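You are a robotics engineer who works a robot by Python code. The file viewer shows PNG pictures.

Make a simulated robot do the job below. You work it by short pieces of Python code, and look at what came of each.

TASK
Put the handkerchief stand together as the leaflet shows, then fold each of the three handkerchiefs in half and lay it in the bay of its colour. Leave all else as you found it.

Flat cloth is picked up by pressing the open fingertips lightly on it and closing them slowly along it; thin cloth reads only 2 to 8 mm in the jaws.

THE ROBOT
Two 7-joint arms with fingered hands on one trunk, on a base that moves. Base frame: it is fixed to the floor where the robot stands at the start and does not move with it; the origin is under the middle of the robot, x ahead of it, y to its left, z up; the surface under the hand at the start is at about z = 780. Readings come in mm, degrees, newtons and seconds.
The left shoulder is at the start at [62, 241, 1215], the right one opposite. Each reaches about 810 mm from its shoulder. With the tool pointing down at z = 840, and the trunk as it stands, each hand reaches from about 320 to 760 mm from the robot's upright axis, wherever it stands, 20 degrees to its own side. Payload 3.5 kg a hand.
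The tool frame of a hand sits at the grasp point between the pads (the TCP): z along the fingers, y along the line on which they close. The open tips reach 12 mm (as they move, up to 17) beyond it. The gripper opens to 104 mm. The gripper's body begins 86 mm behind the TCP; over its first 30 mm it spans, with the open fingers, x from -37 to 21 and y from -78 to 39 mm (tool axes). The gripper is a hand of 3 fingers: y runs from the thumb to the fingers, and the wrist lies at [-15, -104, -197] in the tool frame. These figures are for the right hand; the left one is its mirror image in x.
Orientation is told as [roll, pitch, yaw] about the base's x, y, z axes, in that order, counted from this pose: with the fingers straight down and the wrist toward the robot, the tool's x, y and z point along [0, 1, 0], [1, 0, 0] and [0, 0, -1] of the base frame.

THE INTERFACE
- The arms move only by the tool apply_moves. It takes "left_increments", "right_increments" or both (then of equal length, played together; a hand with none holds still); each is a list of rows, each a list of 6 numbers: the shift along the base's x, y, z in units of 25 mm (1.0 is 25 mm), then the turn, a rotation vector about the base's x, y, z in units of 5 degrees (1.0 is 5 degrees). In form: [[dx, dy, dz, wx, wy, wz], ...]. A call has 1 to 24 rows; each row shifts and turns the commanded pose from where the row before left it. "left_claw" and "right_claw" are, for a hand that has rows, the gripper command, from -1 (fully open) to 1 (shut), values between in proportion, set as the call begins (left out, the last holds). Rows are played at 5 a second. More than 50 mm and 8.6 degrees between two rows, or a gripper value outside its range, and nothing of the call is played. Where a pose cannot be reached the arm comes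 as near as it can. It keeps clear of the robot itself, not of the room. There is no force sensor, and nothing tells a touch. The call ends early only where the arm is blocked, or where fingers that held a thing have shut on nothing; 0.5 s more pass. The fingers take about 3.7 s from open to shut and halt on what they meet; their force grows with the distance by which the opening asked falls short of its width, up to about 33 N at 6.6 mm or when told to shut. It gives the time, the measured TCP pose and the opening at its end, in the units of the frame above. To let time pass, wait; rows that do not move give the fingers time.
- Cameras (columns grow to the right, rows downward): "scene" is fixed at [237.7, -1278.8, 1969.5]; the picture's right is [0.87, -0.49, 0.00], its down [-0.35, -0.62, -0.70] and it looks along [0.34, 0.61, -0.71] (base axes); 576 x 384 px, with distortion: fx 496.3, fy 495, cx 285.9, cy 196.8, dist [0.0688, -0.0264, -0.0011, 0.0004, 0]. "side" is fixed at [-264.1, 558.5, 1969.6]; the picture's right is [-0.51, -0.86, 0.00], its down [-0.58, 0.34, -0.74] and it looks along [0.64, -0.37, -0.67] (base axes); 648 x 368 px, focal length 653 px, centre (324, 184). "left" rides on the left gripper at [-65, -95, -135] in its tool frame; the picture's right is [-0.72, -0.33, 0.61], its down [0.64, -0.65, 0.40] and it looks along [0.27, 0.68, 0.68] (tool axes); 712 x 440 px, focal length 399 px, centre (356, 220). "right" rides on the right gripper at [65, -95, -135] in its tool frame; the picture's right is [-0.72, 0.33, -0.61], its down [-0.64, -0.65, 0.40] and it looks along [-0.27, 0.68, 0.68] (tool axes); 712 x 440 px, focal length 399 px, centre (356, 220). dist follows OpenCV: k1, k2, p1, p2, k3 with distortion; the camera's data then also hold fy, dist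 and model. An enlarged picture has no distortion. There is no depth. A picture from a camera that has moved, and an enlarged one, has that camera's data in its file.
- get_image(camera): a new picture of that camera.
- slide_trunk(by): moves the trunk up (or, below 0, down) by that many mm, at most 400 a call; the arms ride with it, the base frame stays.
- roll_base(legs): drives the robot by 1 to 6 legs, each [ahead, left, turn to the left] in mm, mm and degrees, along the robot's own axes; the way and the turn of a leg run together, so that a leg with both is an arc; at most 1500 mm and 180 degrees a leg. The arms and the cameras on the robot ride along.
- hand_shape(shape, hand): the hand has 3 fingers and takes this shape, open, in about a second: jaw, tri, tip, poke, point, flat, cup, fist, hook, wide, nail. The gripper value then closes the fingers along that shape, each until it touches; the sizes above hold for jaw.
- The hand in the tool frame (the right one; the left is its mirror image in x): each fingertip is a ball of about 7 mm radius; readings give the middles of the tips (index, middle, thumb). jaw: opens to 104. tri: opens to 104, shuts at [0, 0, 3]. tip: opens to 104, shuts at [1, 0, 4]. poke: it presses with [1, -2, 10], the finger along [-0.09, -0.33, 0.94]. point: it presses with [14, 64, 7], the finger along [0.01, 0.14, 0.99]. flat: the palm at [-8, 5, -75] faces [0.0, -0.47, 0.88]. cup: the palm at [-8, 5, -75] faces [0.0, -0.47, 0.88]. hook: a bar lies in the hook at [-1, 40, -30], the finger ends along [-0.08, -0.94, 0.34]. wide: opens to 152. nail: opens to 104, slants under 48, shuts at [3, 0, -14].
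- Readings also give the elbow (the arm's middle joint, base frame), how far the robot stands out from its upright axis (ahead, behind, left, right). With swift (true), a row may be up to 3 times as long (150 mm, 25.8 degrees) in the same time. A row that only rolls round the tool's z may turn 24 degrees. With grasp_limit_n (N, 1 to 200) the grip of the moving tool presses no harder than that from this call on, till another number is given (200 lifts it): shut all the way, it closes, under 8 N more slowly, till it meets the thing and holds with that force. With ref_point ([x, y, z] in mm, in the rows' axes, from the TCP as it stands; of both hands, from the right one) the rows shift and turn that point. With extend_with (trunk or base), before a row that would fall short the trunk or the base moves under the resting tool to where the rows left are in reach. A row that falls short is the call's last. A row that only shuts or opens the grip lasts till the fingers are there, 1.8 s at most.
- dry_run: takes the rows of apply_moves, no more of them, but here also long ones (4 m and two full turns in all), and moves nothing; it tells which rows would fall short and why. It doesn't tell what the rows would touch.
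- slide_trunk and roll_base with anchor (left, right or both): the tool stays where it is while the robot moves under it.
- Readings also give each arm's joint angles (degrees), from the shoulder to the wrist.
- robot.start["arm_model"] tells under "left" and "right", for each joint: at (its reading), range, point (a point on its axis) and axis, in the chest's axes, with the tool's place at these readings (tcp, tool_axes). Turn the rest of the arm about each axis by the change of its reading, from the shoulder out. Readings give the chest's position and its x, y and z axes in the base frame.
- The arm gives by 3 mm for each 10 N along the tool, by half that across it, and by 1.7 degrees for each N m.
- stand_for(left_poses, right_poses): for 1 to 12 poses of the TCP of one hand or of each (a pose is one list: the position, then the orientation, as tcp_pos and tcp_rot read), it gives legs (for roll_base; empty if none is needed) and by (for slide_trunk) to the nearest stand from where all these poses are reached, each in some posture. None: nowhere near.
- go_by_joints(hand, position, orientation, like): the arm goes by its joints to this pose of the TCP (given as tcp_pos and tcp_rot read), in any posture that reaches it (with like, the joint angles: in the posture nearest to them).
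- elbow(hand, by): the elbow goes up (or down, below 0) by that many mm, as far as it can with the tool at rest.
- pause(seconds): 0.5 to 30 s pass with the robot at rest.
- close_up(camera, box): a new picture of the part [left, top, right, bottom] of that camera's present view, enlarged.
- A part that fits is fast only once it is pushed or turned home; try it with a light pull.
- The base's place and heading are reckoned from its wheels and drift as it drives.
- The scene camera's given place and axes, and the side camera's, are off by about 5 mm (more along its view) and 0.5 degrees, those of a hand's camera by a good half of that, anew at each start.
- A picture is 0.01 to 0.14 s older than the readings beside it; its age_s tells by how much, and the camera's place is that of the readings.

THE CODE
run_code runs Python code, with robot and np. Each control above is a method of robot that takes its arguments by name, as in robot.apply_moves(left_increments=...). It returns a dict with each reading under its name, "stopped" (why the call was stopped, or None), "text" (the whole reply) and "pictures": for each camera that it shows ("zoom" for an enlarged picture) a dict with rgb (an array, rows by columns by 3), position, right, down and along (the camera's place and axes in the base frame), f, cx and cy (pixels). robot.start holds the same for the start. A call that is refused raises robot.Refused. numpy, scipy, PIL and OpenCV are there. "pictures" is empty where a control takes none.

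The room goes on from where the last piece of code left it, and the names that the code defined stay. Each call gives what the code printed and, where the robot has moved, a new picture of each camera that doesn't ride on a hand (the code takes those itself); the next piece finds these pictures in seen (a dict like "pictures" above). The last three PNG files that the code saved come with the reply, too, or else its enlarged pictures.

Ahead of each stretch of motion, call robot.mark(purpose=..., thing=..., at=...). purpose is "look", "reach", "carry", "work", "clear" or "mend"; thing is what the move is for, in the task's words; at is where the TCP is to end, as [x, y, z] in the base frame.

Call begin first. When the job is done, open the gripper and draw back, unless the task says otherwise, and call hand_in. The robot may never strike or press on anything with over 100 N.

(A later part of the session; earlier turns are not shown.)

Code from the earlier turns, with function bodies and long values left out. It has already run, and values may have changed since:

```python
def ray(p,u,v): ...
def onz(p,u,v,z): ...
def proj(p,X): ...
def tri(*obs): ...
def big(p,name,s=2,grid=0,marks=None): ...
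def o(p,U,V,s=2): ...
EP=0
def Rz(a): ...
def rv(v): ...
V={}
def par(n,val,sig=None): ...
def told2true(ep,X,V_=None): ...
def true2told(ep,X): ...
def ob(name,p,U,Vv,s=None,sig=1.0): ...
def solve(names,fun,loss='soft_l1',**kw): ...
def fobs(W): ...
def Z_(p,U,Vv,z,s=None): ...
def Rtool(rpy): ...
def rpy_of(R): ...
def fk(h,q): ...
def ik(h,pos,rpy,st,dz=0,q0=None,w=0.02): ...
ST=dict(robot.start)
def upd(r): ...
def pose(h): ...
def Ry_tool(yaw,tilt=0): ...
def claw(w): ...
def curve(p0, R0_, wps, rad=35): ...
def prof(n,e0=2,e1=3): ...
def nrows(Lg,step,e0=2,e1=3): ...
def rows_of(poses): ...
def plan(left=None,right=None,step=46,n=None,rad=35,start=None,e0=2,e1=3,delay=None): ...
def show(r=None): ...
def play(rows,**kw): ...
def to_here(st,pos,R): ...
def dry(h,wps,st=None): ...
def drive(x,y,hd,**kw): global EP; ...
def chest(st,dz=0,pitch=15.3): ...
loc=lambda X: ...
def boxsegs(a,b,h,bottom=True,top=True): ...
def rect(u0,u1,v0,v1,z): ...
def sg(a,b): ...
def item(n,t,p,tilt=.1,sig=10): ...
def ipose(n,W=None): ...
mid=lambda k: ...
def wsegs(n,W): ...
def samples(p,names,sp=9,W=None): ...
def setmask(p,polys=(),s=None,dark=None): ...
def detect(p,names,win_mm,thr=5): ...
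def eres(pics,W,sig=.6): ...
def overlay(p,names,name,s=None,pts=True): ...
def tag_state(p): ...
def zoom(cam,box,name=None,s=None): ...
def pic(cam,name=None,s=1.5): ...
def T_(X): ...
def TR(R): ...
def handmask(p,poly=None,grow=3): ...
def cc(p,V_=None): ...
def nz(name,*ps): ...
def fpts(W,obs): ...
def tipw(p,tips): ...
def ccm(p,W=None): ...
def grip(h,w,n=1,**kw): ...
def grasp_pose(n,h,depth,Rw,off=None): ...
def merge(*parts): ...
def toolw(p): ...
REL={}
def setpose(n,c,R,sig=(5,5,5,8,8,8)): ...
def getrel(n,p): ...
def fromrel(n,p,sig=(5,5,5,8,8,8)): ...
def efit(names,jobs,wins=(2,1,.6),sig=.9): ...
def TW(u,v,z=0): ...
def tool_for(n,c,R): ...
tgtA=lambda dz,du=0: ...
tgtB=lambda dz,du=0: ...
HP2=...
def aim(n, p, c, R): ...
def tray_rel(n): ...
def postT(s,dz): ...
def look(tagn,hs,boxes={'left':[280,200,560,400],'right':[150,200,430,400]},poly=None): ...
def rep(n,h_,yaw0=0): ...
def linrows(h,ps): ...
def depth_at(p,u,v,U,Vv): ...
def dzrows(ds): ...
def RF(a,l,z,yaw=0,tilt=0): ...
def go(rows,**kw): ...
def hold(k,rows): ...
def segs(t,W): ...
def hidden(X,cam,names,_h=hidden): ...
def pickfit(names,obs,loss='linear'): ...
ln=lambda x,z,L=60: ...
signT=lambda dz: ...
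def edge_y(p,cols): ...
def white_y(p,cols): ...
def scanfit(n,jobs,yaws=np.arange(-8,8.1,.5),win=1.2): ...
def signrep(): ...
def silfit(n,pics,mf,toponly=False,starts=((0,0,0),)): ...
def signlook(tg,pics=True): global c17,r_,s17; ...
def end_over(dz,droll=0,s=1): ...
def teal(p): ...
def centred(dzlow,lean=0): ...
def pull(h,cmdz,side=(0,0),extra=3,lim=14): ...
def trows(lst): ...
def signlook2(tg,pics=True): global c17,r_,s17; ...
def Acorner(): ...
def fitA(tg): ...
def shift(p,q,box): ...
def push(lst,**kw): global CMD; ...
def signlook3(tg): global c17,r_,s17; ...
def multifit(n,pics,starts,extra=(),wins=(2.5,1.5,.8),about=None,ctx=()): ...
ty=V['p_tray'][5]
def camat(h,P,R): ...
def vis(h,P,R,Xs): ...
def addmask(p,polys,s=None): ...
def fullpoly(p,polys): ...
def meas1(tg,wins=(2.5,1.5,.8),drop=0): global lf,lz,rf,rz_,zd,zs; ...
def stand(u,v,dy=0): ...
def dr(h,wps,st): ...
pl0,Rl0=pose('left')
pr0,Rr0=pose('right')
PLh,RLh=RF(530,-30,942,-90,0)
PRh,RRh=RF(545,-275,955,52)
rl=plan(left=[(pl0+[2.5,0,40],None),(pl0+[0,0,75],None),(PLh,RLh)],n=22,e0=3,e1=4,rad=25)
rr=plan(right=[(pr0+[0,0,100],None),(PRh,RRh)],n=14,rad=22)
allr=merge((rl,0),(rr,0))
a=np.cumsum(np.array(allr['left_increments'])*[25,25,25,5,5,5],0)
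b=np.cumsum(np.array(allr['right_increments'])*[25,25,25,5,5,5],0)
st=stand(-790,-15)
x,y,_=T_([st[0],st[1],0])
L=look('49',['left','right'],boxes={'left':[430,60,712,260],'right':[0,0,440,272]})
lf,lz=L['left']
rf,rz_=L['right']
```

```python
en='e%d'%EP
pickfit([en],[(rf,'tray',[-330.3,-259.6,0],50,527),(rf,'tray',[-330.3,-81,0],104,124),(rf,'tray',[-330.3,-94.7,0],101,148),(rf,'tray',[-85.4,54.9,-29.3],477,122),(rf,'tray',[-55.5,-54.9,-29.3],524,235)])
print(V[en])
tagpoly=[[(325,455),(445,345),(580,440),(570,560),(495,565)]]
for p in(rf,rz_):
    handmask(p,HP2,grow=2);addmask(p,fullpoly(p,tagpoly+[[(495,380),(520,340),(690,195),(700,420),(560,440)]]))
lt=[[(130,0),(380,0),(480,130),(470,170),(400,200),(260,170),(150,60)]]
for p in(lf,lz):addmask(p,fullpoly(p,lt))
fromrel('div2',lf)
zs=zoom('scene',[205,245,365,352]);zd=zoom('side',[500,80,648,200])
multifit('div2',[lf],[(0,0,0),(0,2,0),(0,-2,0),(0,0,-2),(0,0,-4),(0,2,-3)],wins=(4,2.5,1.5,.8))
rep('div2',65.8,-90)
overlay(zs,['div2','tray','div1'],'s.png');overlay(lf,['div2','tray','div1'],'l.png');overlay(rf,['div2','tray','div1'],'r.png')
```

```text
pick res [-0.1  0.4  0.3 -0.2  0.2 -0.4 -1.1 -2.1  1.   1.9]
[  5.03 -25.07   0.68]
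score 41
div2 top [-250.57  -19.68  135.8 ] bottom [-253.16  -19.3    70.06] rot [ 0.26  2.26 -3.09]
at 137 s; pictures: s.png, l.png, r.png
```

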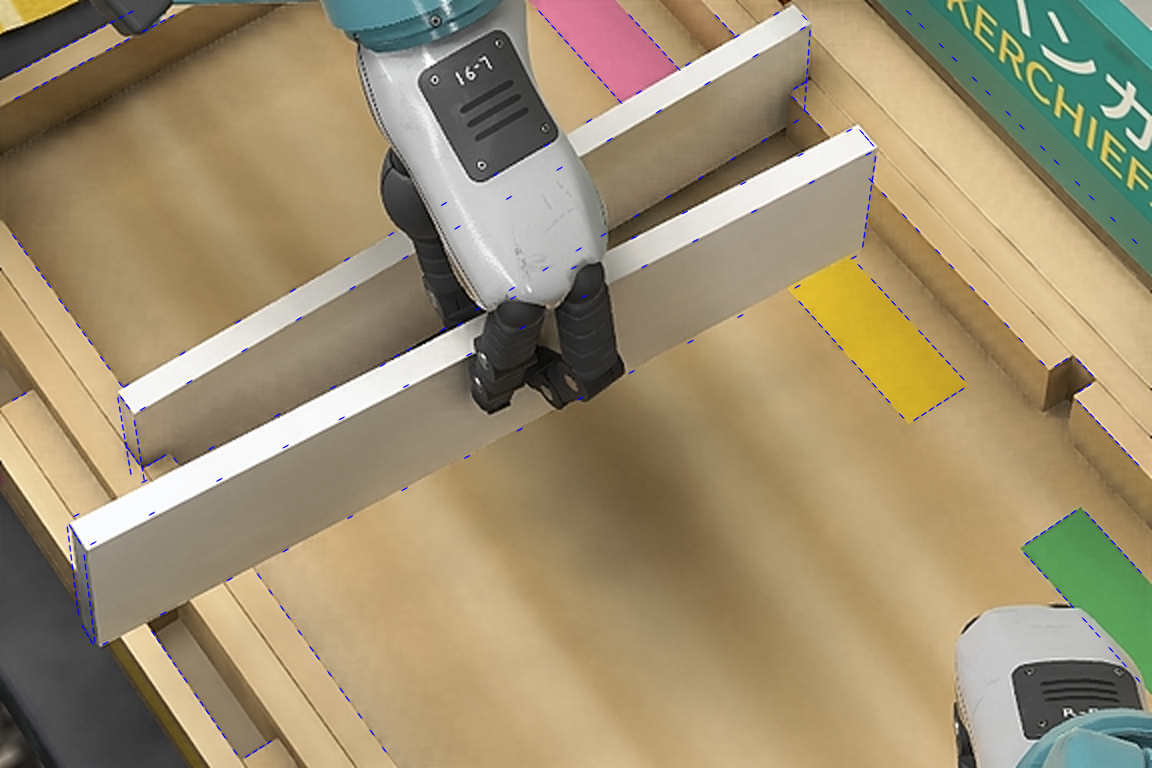

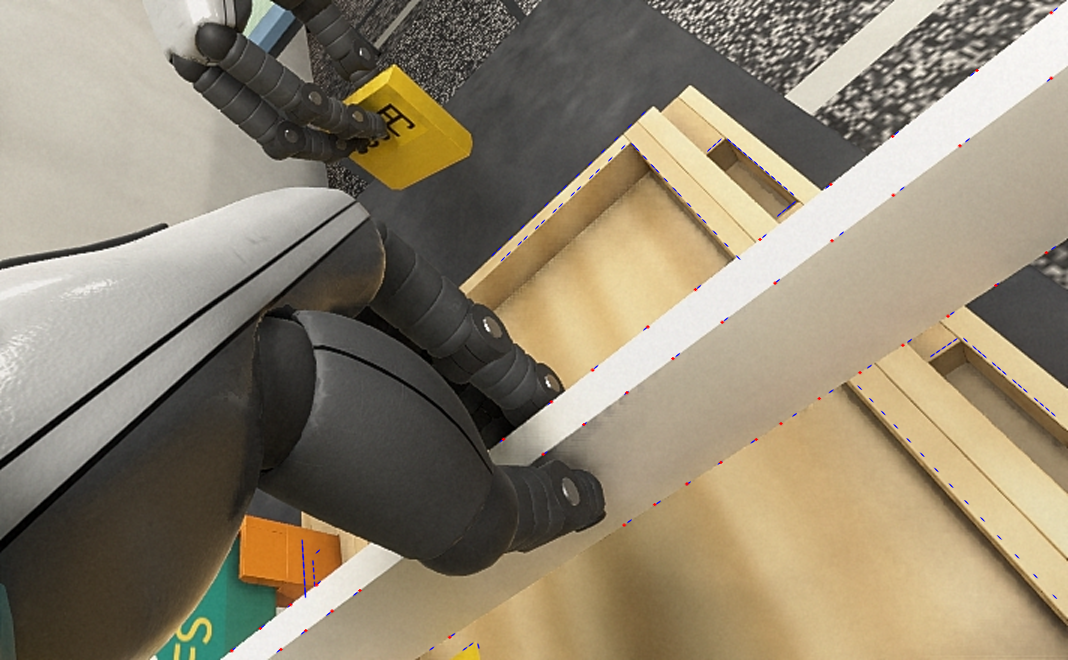

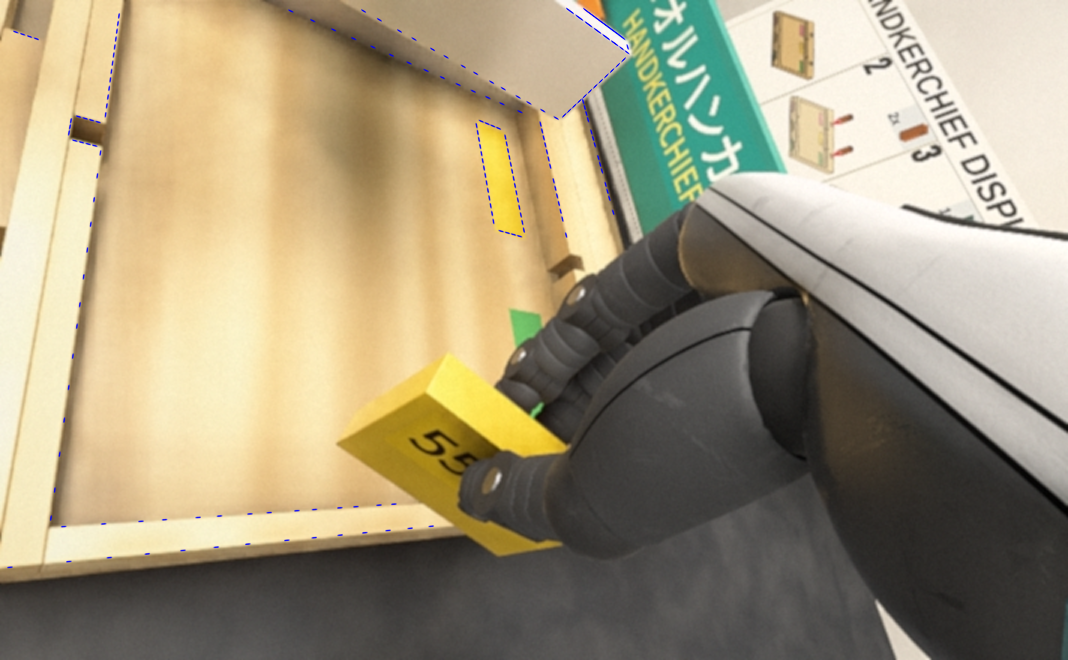

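```python
setmask(zs,[[(310,0),(530,0),(615,230),(630,390),(480,420),(465,330),(420,320),(375,170)],[(945,600),(1152,600),(1152,768),(945,768)],[(850,0),(1152,0),(1152,300)],[(0,0),(330,0),(170,40),(0,50)]])
nz('s49',zs);par('n_s49',[0]*6,[.3]*3+[.01]*3)
efit([en,'p_div2','n_l49','n_r49','n_s49'],[(lf,['div2','tray']),(rf,['div2','tray']),(rz_,['div2','tray']),(zs,['div2','tray'])],wins=(2.5,1.5,.8))
rep('div2',65.8,-90);getrel('div2',lf)
PL,RL=aim('div2',lf,TW(-185.6,-87.9,65.8+6),Rz(ty-90));print(PL,rpy_of(RL))
robot.mark(purpose='carry',thing='second divider',at=[float(x) for x in PL])
go(plan(left=[(PL+[-8,8,22],RL),(PL,RL)],n=12,e0=3,e1=5,rad=15))
L=look('50',['left','right'],boxes={'left':[430,60,712,260],'right':[0,0,440,272]});lf,lz=L['left'];rf,rz_=L['right']
fromrel('div2',lf)
zs=zoom('scene',[245,270,375,376]);zd=zoom('side',[530,80,648,180])
overlay(zs,['div2','tray'],'s.png');overlay(zd,['div2','tray'],'d.png');overlay(rf,['div2','tray'],'r.png')
```

```text
n [119, 139, 158, 181] med [0.17, 0.18, 0.31, 0.13]
e6 [  3.98 -27.94   0.99] [0.4  0.83 0.07]
p_div2 [ 549.08 -664.91  956.7    -2.03    0.17  -87.01] [0.18 0.22 0.23 0.07 0.15 0.05]
n_l49 [-0.23 -0.34 -0.02 -0.14 -0.16 -0.03] [0.39 0.43 0.32 0.07 0.1  0.07]
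n_r49 [ 0.23  0.33  0.03  0.01 -0.06 -0.01] [0.39 0.42 0.27 0.06 0.04 0.07]
n_s49 [ 0.09 -0.18 -0.08 -0.   -0.    0.  ] [0.19 0.23 0.25 0.01 0.01 0.01]
div2 top [-249.94  -20.17  135.57] bottom [-252.25  -19.86   69.81] rot [ 0.22  2.03 -2.77]
[ 615.56 -713.28  876.93] [  2.21  -0.41 -81.34]
left [615.3, -713.9, 877.2] [2.0, -0.5, -81.5] w 2.8 q [92.1, -1.3, -61.1, 58.5, 82.2, -74.5, -35.5] elb [403.0, -429.0, 1007.0]
right [584.5, -892.4, 955.1] [0.1, -0.1, 58.0] w 7.3 q [108.9, 65.9, -77.7, 102.7, 104.4, -69.0, -15.1] elb [327.0, -1153.0, 1078.0]
t 139.5 base [14.3, -678.1, 5.7] chest [110.1, -668.4, 1068.0] stopped None
at 140 s; pictures: scene, side, s.png, d.png, r.png
```

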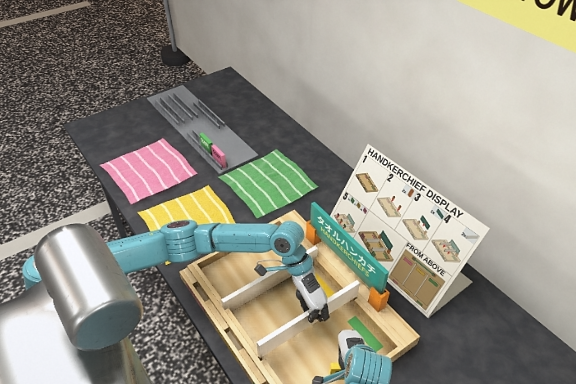

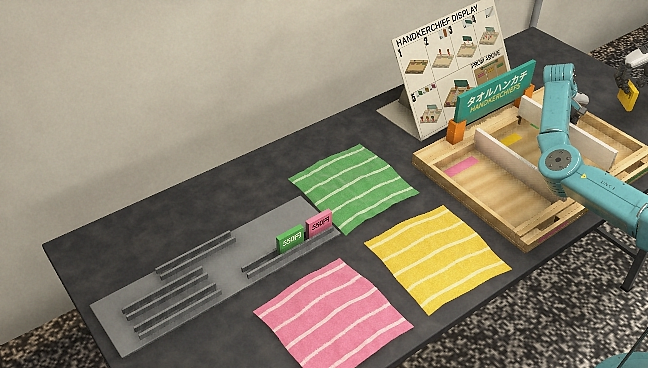

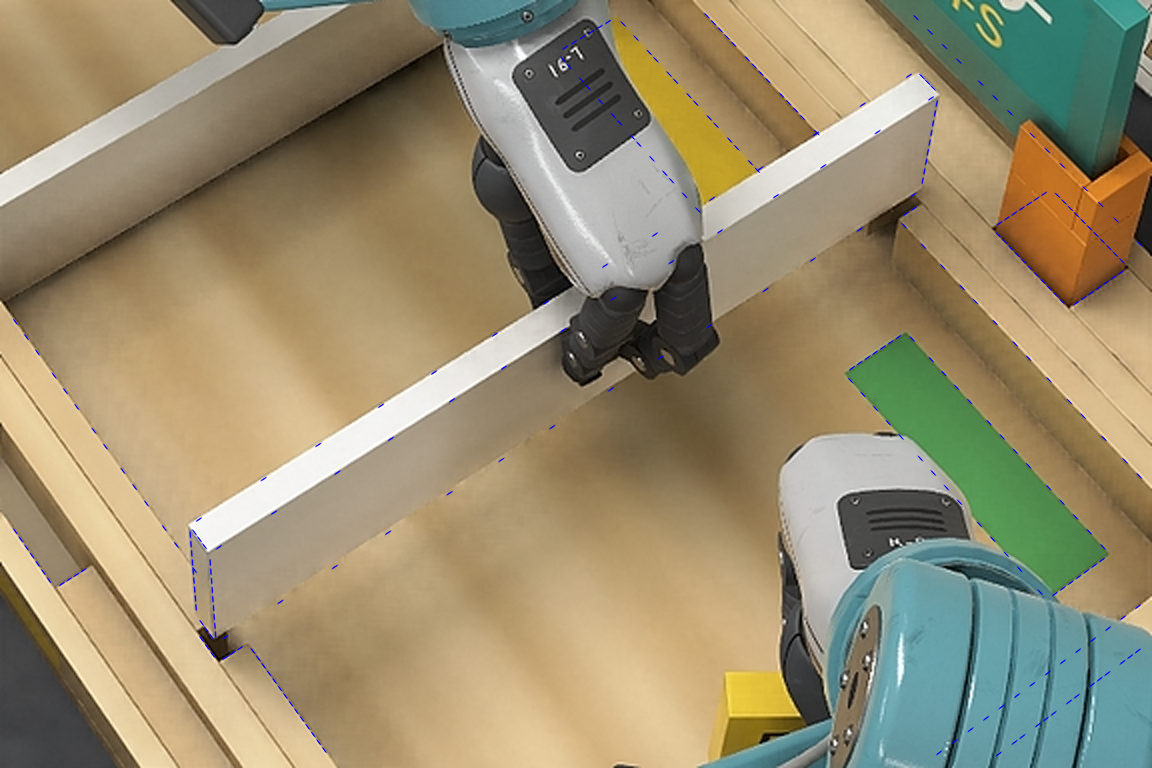

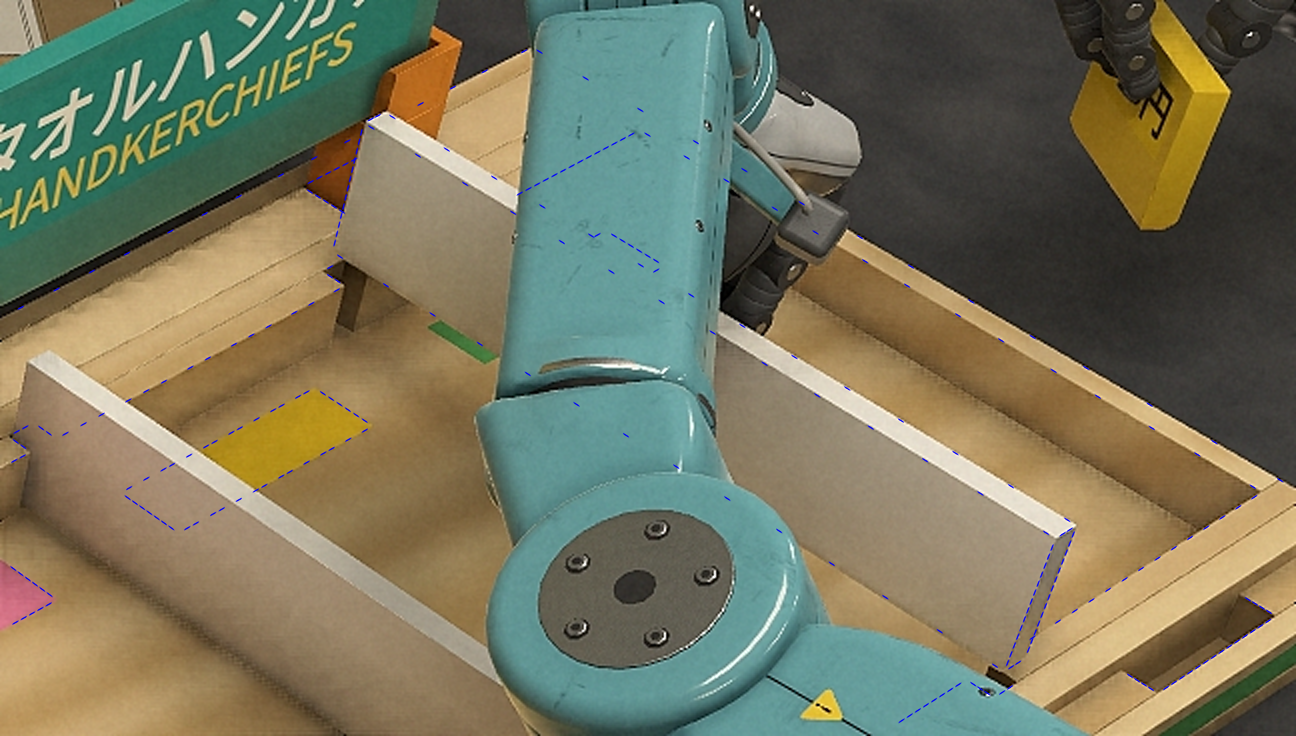

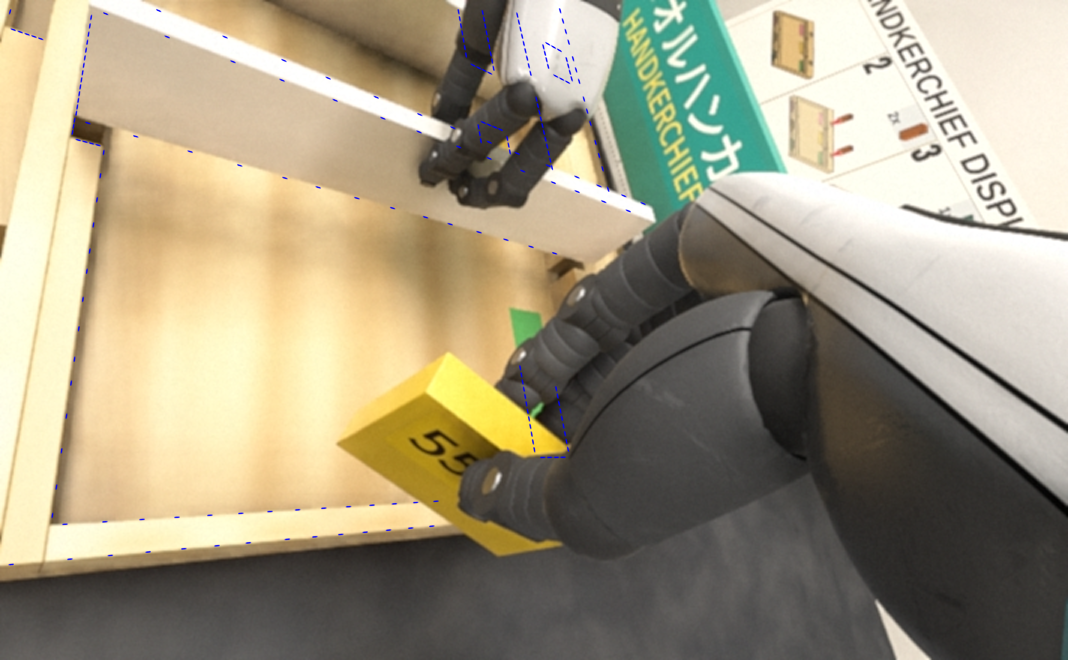

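```python
for p in(rf,rz_):
    handmask(p,HP2,grow=2);addmask(p,fullpoly(p,tagpoly+[[(495,380),(520,340),(690,195),(700,420),(560,440)],[(440,0),(630,0),(600,160),(540,170),(530,215),(450,215),(410,180),(425,90)]]))
setmask(zs,[[(400,0),(620,0),(710,220),(725,420),(560,440),(550,330),(500,300),(465,170)],[(770,425),(930,425),(990,540),(1152,610),(1152,768),(700,768),(715,660)],[(850,0),(1152,0),(1152,280),(1075,310),(990,225)]])
setmask(zd,[[(520,0),(790,0),(870,130),(850,260),(780,345),(725,340),(735,480),(830,610),(930,650),(1000,685),(1080,736),(300,736),(10,500),(10,350),(50,340),(480,640),(470,400),(510,200)],[(0,0),(470,0),(460,100),(400,105),(330,190),(0,320)]])
m_r=(rf['mask'],rz_['mask']);m_s,m_d=zs['mask'],zd['mask']
def meas2(tg,wins=(2.5,1.5,.8),ov=True):
    global rf,rz_,lf,lz,zs,zd
    L=look(tg,['left','right'],boxes={'left':[430,60,712,260],'right':[0,0,440,272]})
    rf,rz_=L['right'];lf,lz=L['left'];rf['mask'],rz_['mask']=m_r
    zs=zoom('scene',[245,270,375,376]);zd=zoom('side',[530,80,648,180]);zs['mask']=m_s;zd['mask']=m_d
    nz('s'+tg,zs);nz('d'+tg,zd)
    for n_ in('n_s'+tg,'n_d'+tg):par(n_,[0]*6,[.3]*3+[.01]*3)
    fromrel('div2',lf)
    efit(['p_div2','n_r'+tg,'n_l'+tg,'n_s'+tg,'n_d'+tg],[(rf,['div2','tray']),(rz_,['div2','tray']),(lf,['div2']),(zs,['div2','tray']),(zd,['div2','tray'])],wins=wins)
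    rep('div2',65.8,-90);getrel('div2',lf)
    overlay(rz_,['div2','tray'],'r.png')
    if ov:overlay(zs,['div2','tray'],'s.png');overlay(zd,['div2','tray'],'d.png')
meas2('51')
```

```text
n [100, 85, 41, 147, 159] med [0.11, 0.13, 0.17, 0.1, 0.11]
p_div2 [ 619.48 -726.29  893.5    -0.41    0.58  -84.65] [0.1  0.14 0.14 0.05 0.14 0.04]
n_r51 [ 0.3   0.22 -0.57  0.03 -0.11 -0.02] [0.17 0.18 0.32 0.07 0.05 0.04]
n_l51 [0.   0.02 0.62 0.23 0.13 0.25] [0.45 0.34 0.53 0.22 0.17 0.13]
n_s51 [-0.01 -0.04  0.01 -0.    0.   -0.  ] [0.19 0.21 0.25 0.01 0.01 0.01]
n_d51 [ 0.    0.01 -0.02  0.   -0.   -0.  ] [0.23 0.26 0.25 0.01 0.01 0.01]
div2 top [-186.06  -88.3    72.37] bottom [-186.52  -87.64    6.57] rot [ 0.58  0.4  -0.41]
at 140 s; pictures: r.png, s.png, d.png
```

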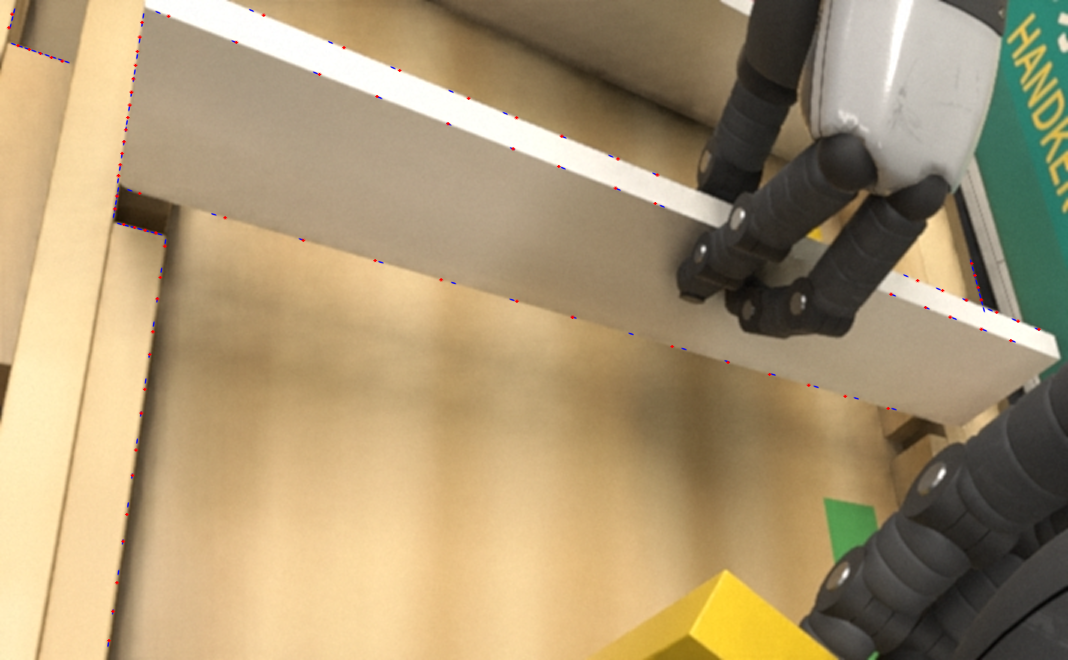

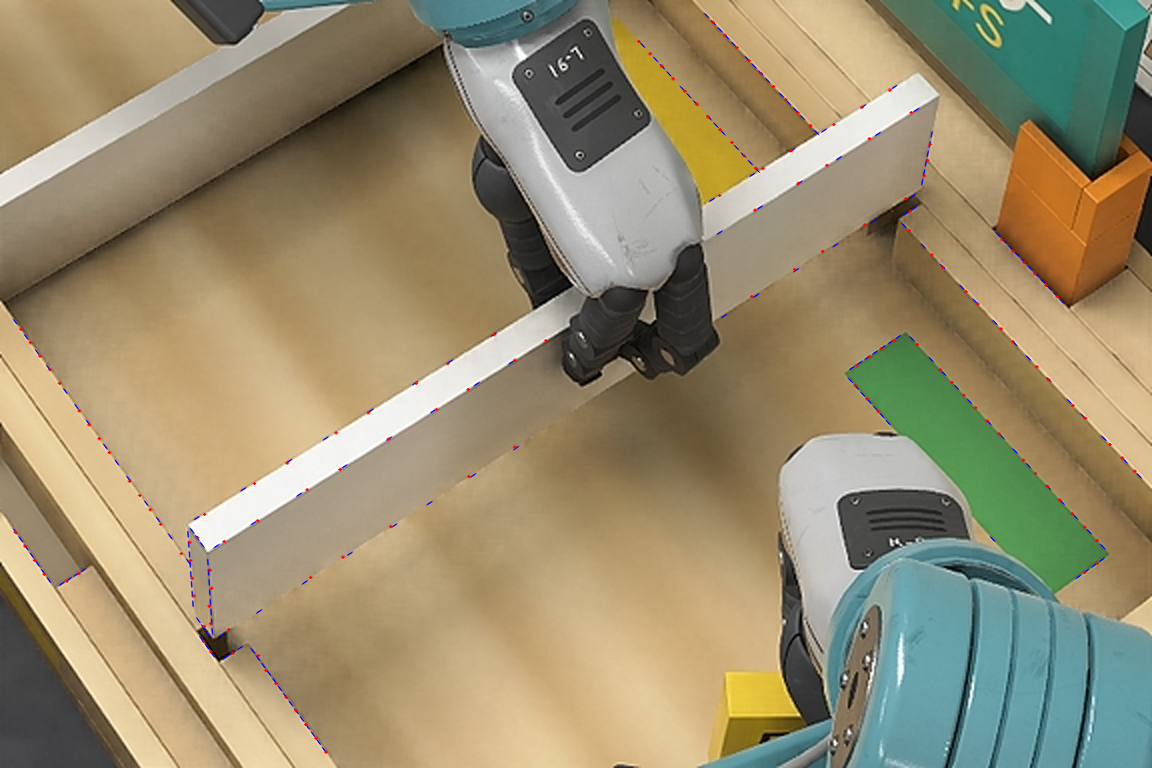

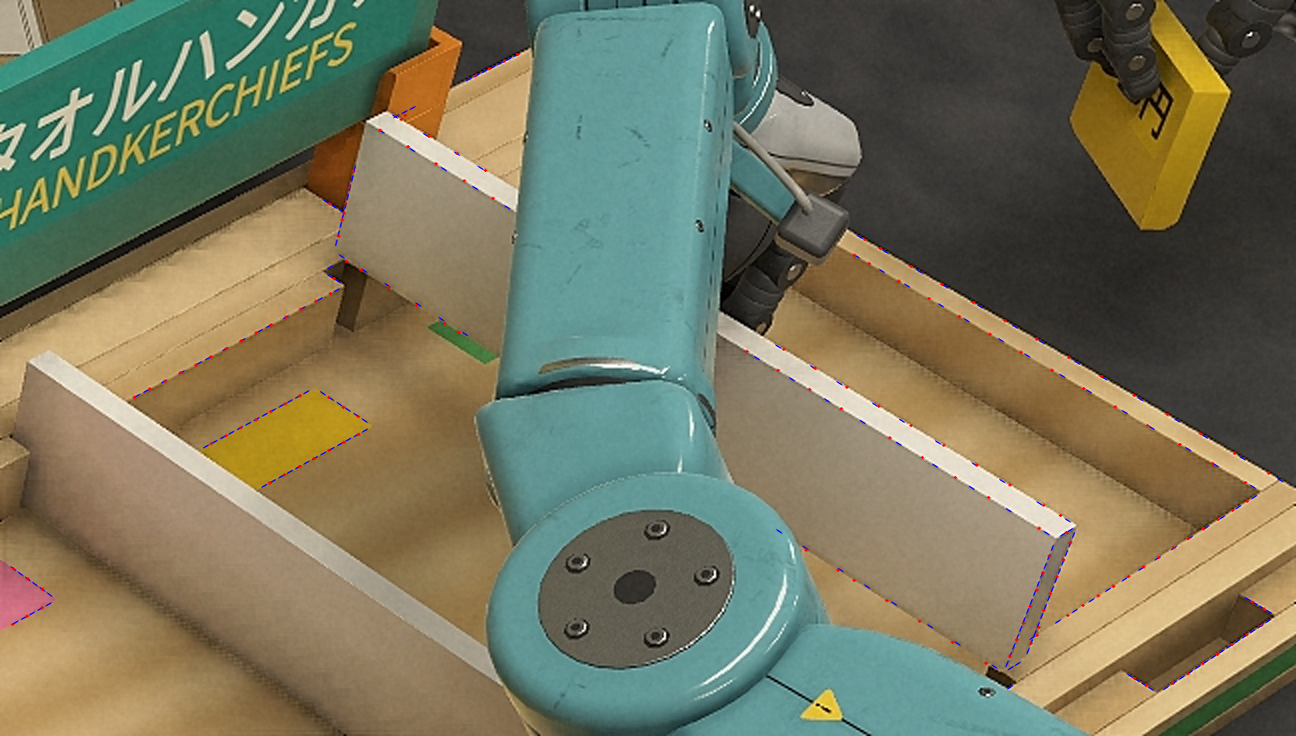

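```python
z0=ST['left_tcp_pos'][2]
robot.mark(purpose='carry',thing='second divider',at=[float(x) for x in np.r_[ST['left_tcp_pos'][:2],z0-37]])
go({'left_increments':trows([(.2,.1,-1,-.2,-.2,.2),(.2,.05,-1.5,-.2,-.2,.25),(0,0,-2),(0,0,-2.5),(0,0,-3),(0,0,-4),(0,0,-5),(0,0,-4),(0,0,-2.5)])})
CL=z0-25.5;print('cmd',CL)
meas2('52',wins=(4,2.5,1.5,.8))
```

```text
left [614.7, -714.2, 853.9] [2.4, -0.8, -81.1] w 2.8 q [89.2, -0.6, -61.8, 59.7, 80.6, -72.2, -35.7] elb [400.0, -426.0, 993.0]
right [584.0, -892.3, 955.2] [0.1, -0.1, 58.0] w 7.3 q [108.9, 65.9, -77.7, 102.7, 104.4, -69.0, -15.1] elb [327.0, -1153.0, 1078.0]
t 141.6 base [14.3, -678.1, 5.7] chest [109.6, -668.4, 1068.1] stopped None
cmd 851.7
n [104, 93, 42, 151, 153] med [0.21, 0.16, 0.18, 0.12, 0.11]
p_div2 [ 617.69 -726.44  870.9     3.03    0.55  -84.22] [0.1  0.13 0.14 0.05 0.14 0.04]
n_r52 [ 0.4   0.3  -0.22 -0.01 -0.07 -0.02] [0.15 0.18 0.29 0.07 0.04 0.04]
n_l52 [-0.03  0.13  0.49  0.21  0.03  0.02] [0.45 0.31 0.48 0.21 0.09 0.07]
n_s52 [ 0.04 -0.05 -0.04 -0.   -0.   -0.  ] [0.19 0.21 0.26 0.01 0.01 0.01]
n_d52 [-0.03 -0.02 -0.02  0.   -0.   -0.  ] [0.24 0.26 0.25 0.01 0.01 0.01]
div2 top [-187.85  -88.27   49.77] bottom [-184.38  -87.63  -15.93] rot [ 0.56 -3.03  0.01]
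at 142 s; pictures: scene, side, r.png, s.png, d.png
```

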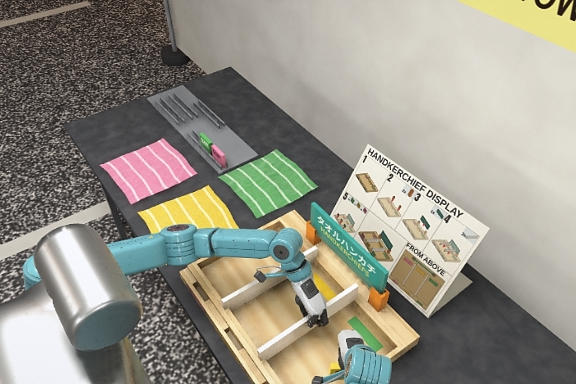

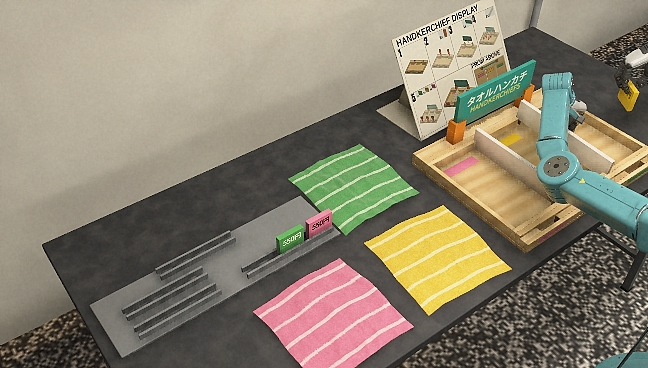

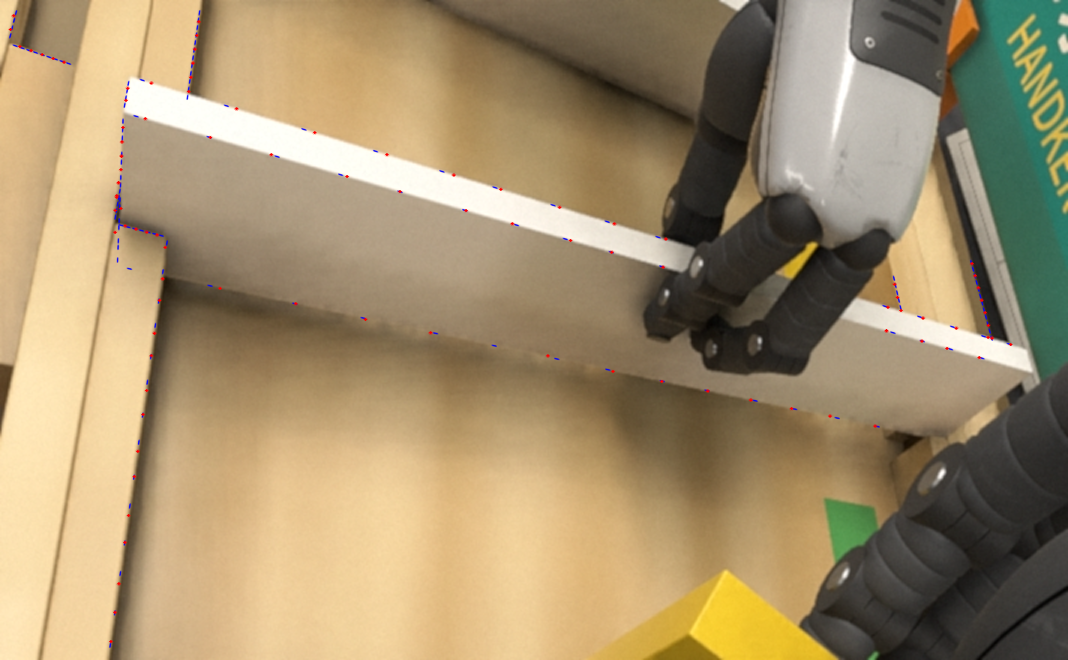

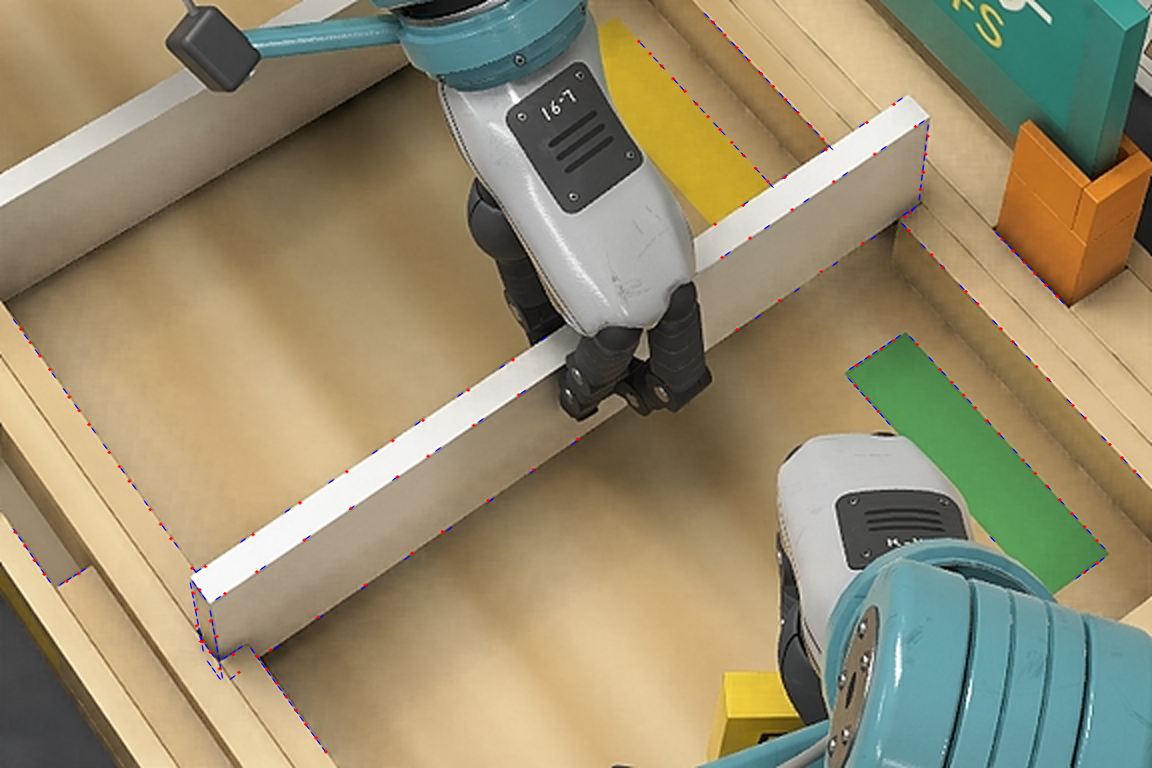

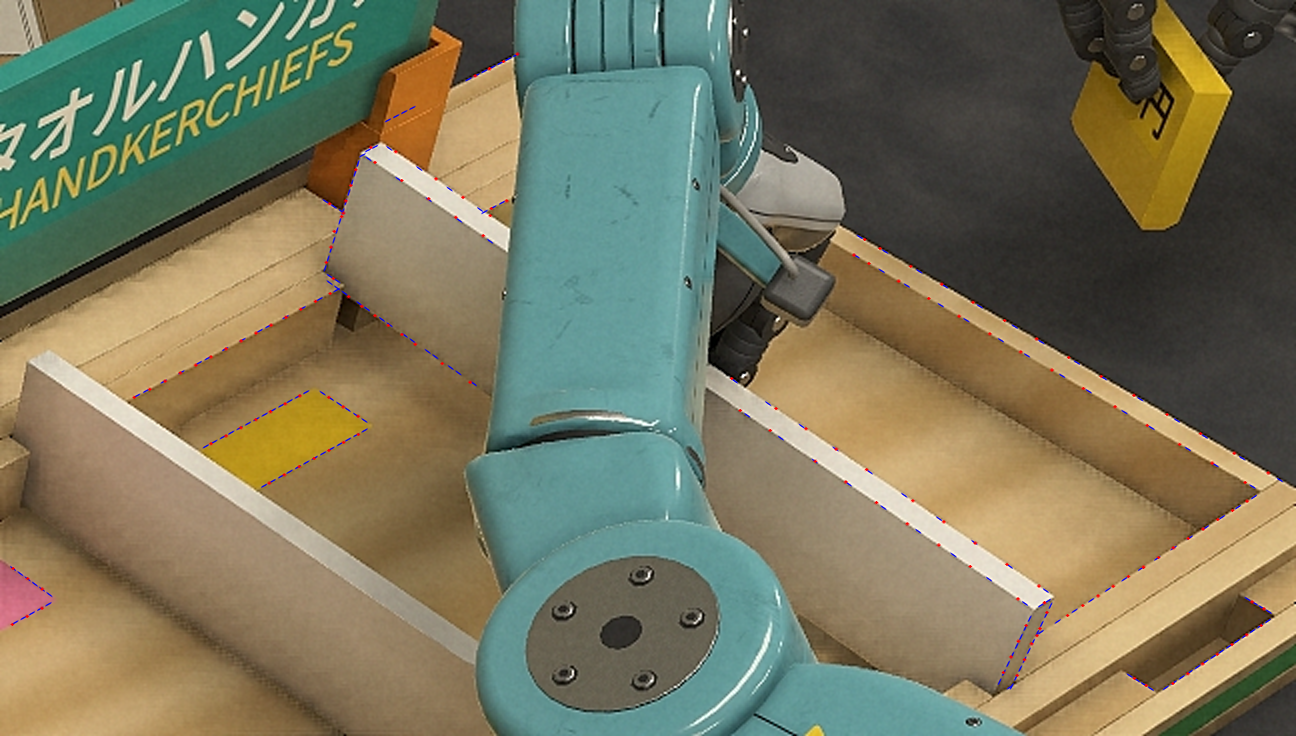

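```python
robot.mark(purpose='work',thing='second divider',at=[float(x) for x in np.r_[ST['left_tcp_pos'][:2],838.5]])
go({'left_increments':trows([(-1,0,-.5,0,.7,0),(-.6,0,-1.5,0,.8,0),(0,0,-2.5,0,.7,0),(.4,0,-3,0,.6,0),(.5,0,-3,0,.4,0),(.4,0,-3,0,0,0),(.3,0,-2.5,0,0,0)])},grasp_limit_n=22)
CL+=-16;print('cmd',CL)
meas2('53',wins=(7,4,2,.8))
```

```text
left [615.8, -713.9, 839.4] [-0.2, -0.5, -81.0] w 2.1 q [90.4, -1.4, -65.5, 54.7, 85.9, -70.5, -38.3] elb [401.0, -431.0, 997.0]
right [584.1, -892.4, 955.3] [0.1, -0.1, 58.0] w 7.3 q [108.9, 65.9, -77.7, 102.7, 104.4, -69.0, -15.1] elb [327.0, -1153.0, 1078.0]
t 143.4 base [14.3, -678.1, 5.7] chest [109.5, -668.5, 1068.3] stopped None
cmd 835.7
n [108, 99, 42, 153, 149] med [0.11, 0.26, 0.16, 0.09, 0.13]
p_div2 [ 619.26 -725.66  856.94    0.27    0.07  -84.28] [0.11 0.12 0.14 0.05 0.15 0.04]
n_r53 [ 0.39  0.25 -0.1  -0.01 -0.1  -0.02] [0.16 0.18 0.29 0.07 0.04 0.03]
n_l53 [-0.01  0.05  0.41  0.41  0.   -0.02] [0.45 0.3  0.45 0.2  0.09 0.07]
n_s53 [-0.01 -0.05  0.   -0.    0.   -0.  ] [0.19 0.21 0.25 0.01 0.01 0.01]
n_d53 [-0.11 -0.04  0.02  0.    0.   -0.  ] [0.24 0.26 0.25 0.01 0.01 0.01]
div2 top [-186.21  -87.65   35.81] bottom [-185.91  -87.57  -29.99] rot [ 0.07 -0.27 -0.05]
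at 143 s; pictures: scene, side, r.png, s.png, d.png
```

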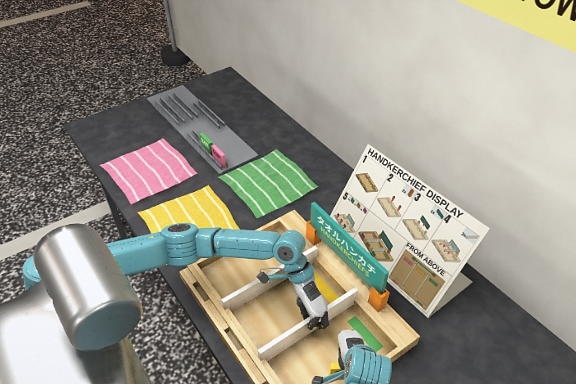

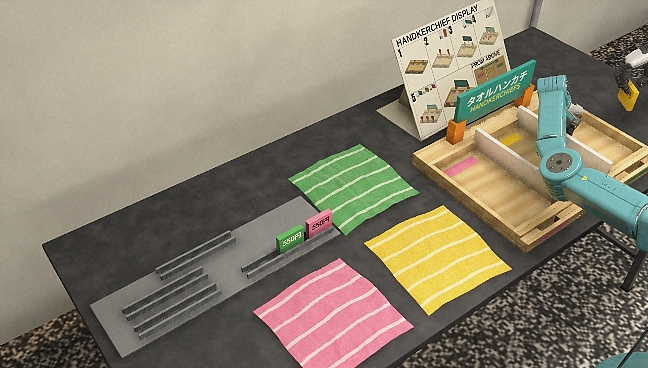

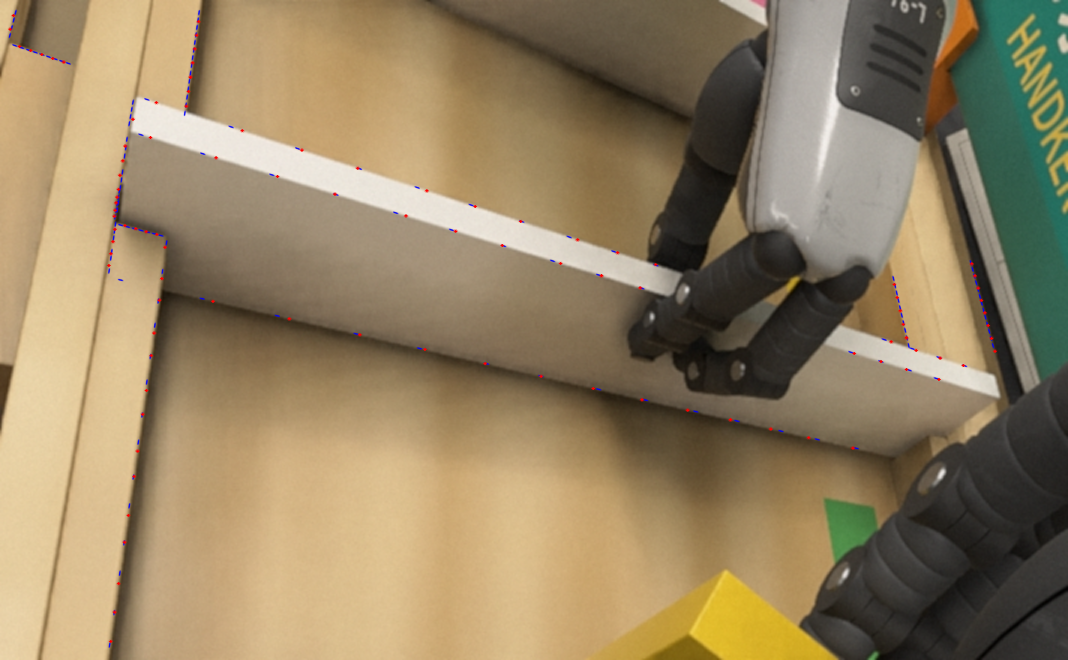

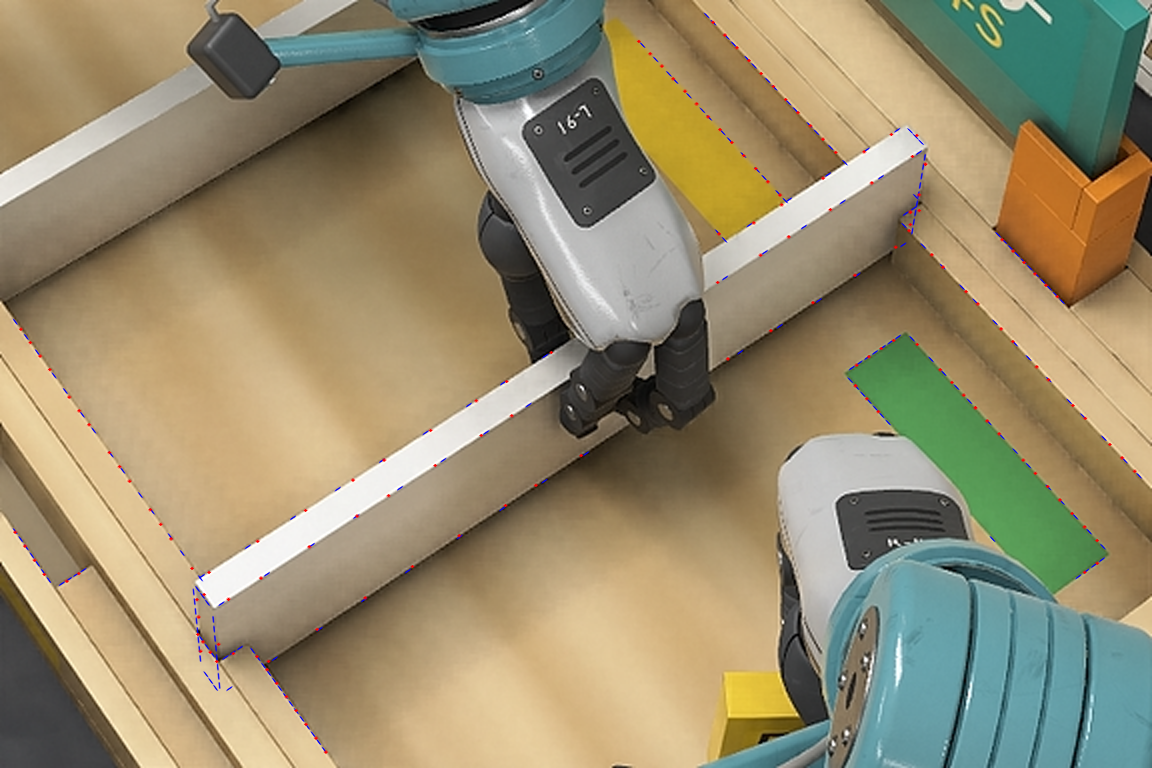

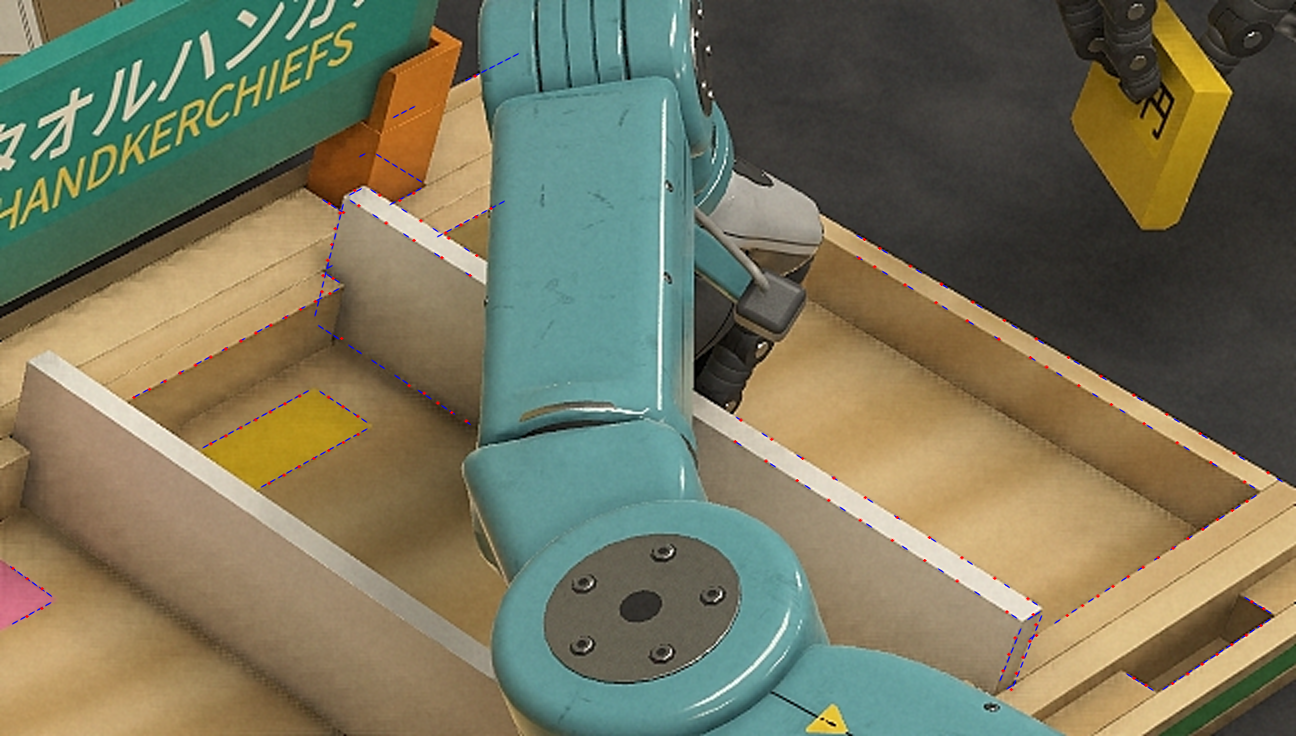

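```python
go({'left_increments':trows([(0,0,-3),(0,0,-3),(0,0,-2.5),(0,0,-1)])},grasp_limit_n=28)
CL+=-9.5;print('cmd',CL)
meas2('54',wins=(3,1.5,.8),ov=False)
pull('left',CL,extra=3.8,lim=18);show()
meas2('55',wins=(3,1.5,.8))
```

```text
left [615.8, -714.3, 837.8] [-0.1, -0.8, -81.0] w 1.4 q [90.1, -1.6, -65.4, 54.3, 85.8, -70.1, -38.7] elb [400.0, -432.0, 996.0]
right [583.2, -892.1, 955.7] [0.0, -0.1, 58.0] w 7.3 q [108.8, 65.8, -77.7, 102.7, 104.4, -68.9, -15.1] elb [327.0, -1153.0, 1078.0]
t 144.4 base [14.3, -678.1, 5.7] chest [108.4, -668.2, 1068.5] stopped None
cmd 826.2
n [111, 102, 42, 154, 152] med [0.1, 0.27, 0.11, 0.12, 0.17]
p_div2 [ 619.6  -726.2   856.     -0.09    0.81  -84.26] [0.12 0.13 0.14 0.05 0.14 0.04]
n_r54 [ 0.39  0.4  -0.26  0.01 -0.07 -0.01] [0.15 0.18 0.3  0.07 0.04 0.03]
n_l54 [-0.01  0.12  0.24  0.64  0.05  0.05] [0.45 0.28 0.4  0.2  0.09 0.07]
n_s54 [-0.01 -0.03 -0.   -0.    0.   -0.  ] [0.19 0.21 0.25 0.01 0.01 0.01]
n_d54 [-0.1  -0.05  0.02  0.   -0.   -0.  ] [0.24 0.26 0.25 0.01 0.01 0.01]
div2 top [-185.93  -88.21   34.87] bottom [-186.03  -87.29  -30.92] rot [ 0.81  0.09 -0.02]
rose 2.7 of 3.8
left [615.6, -713.7, 840.5] [-0.6, -0.4, -81.0] w 1.8 q [90.4, -1.6, -65.1, 54.5, 85.8, -71.0, -38.2] elb [401.0, -432.0, 997.0]
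right [584.4, -892.4, 955.7] [0.1, -0.1, 58.0] w 8.0 q [109.0, 65.9, -77.6, 102.7, 104.4, -69.0, -15.0] elb [327.0, -1153.0, 1079.0]
t 145.5 base [14.2, -678.1, 5.7] chest [110.0, -668.4, 1068.1] stopped None
n [109, 100, 42, 152, 149] med [0.12, 0.25, 0.15, 0.1, 0.21]
p_div2 [ 619.44 -726.09  857.34   -0.46    0.63  -84.34] [0.11 0.13 0.14 0.05 0.15 0.04]
n_r55 [ 0.24  0.35 -0.25 -0.   -0.08 -0.01] [0.15 0.18 0.3  0.07 0.04 0.03]
n_l55 [-0.01  0.16  0.31  0.41  0.   -0.02] [0.45 0.29 0.42 0.2  0.09 0.07]
n_s55 [ 0.01  0.01 -0.02 -0.    0.   -0.  ] [0.19 0.21 0.26 0.01 0.01 0.01]
n_d55 [-0.14 -0.07  0.03  0.   -0.   -0.  ] [0.25 0.26 0.25 0.01 0.01 0.01]
div2 top [-186.07  -88.1    36.2 ] bottom [-186.6   -87.37  -29.59] rot [ 0.63  0.46 -0.1 ]
at 146 s; pictures: scene, side, r.png, s.png, d.png
```

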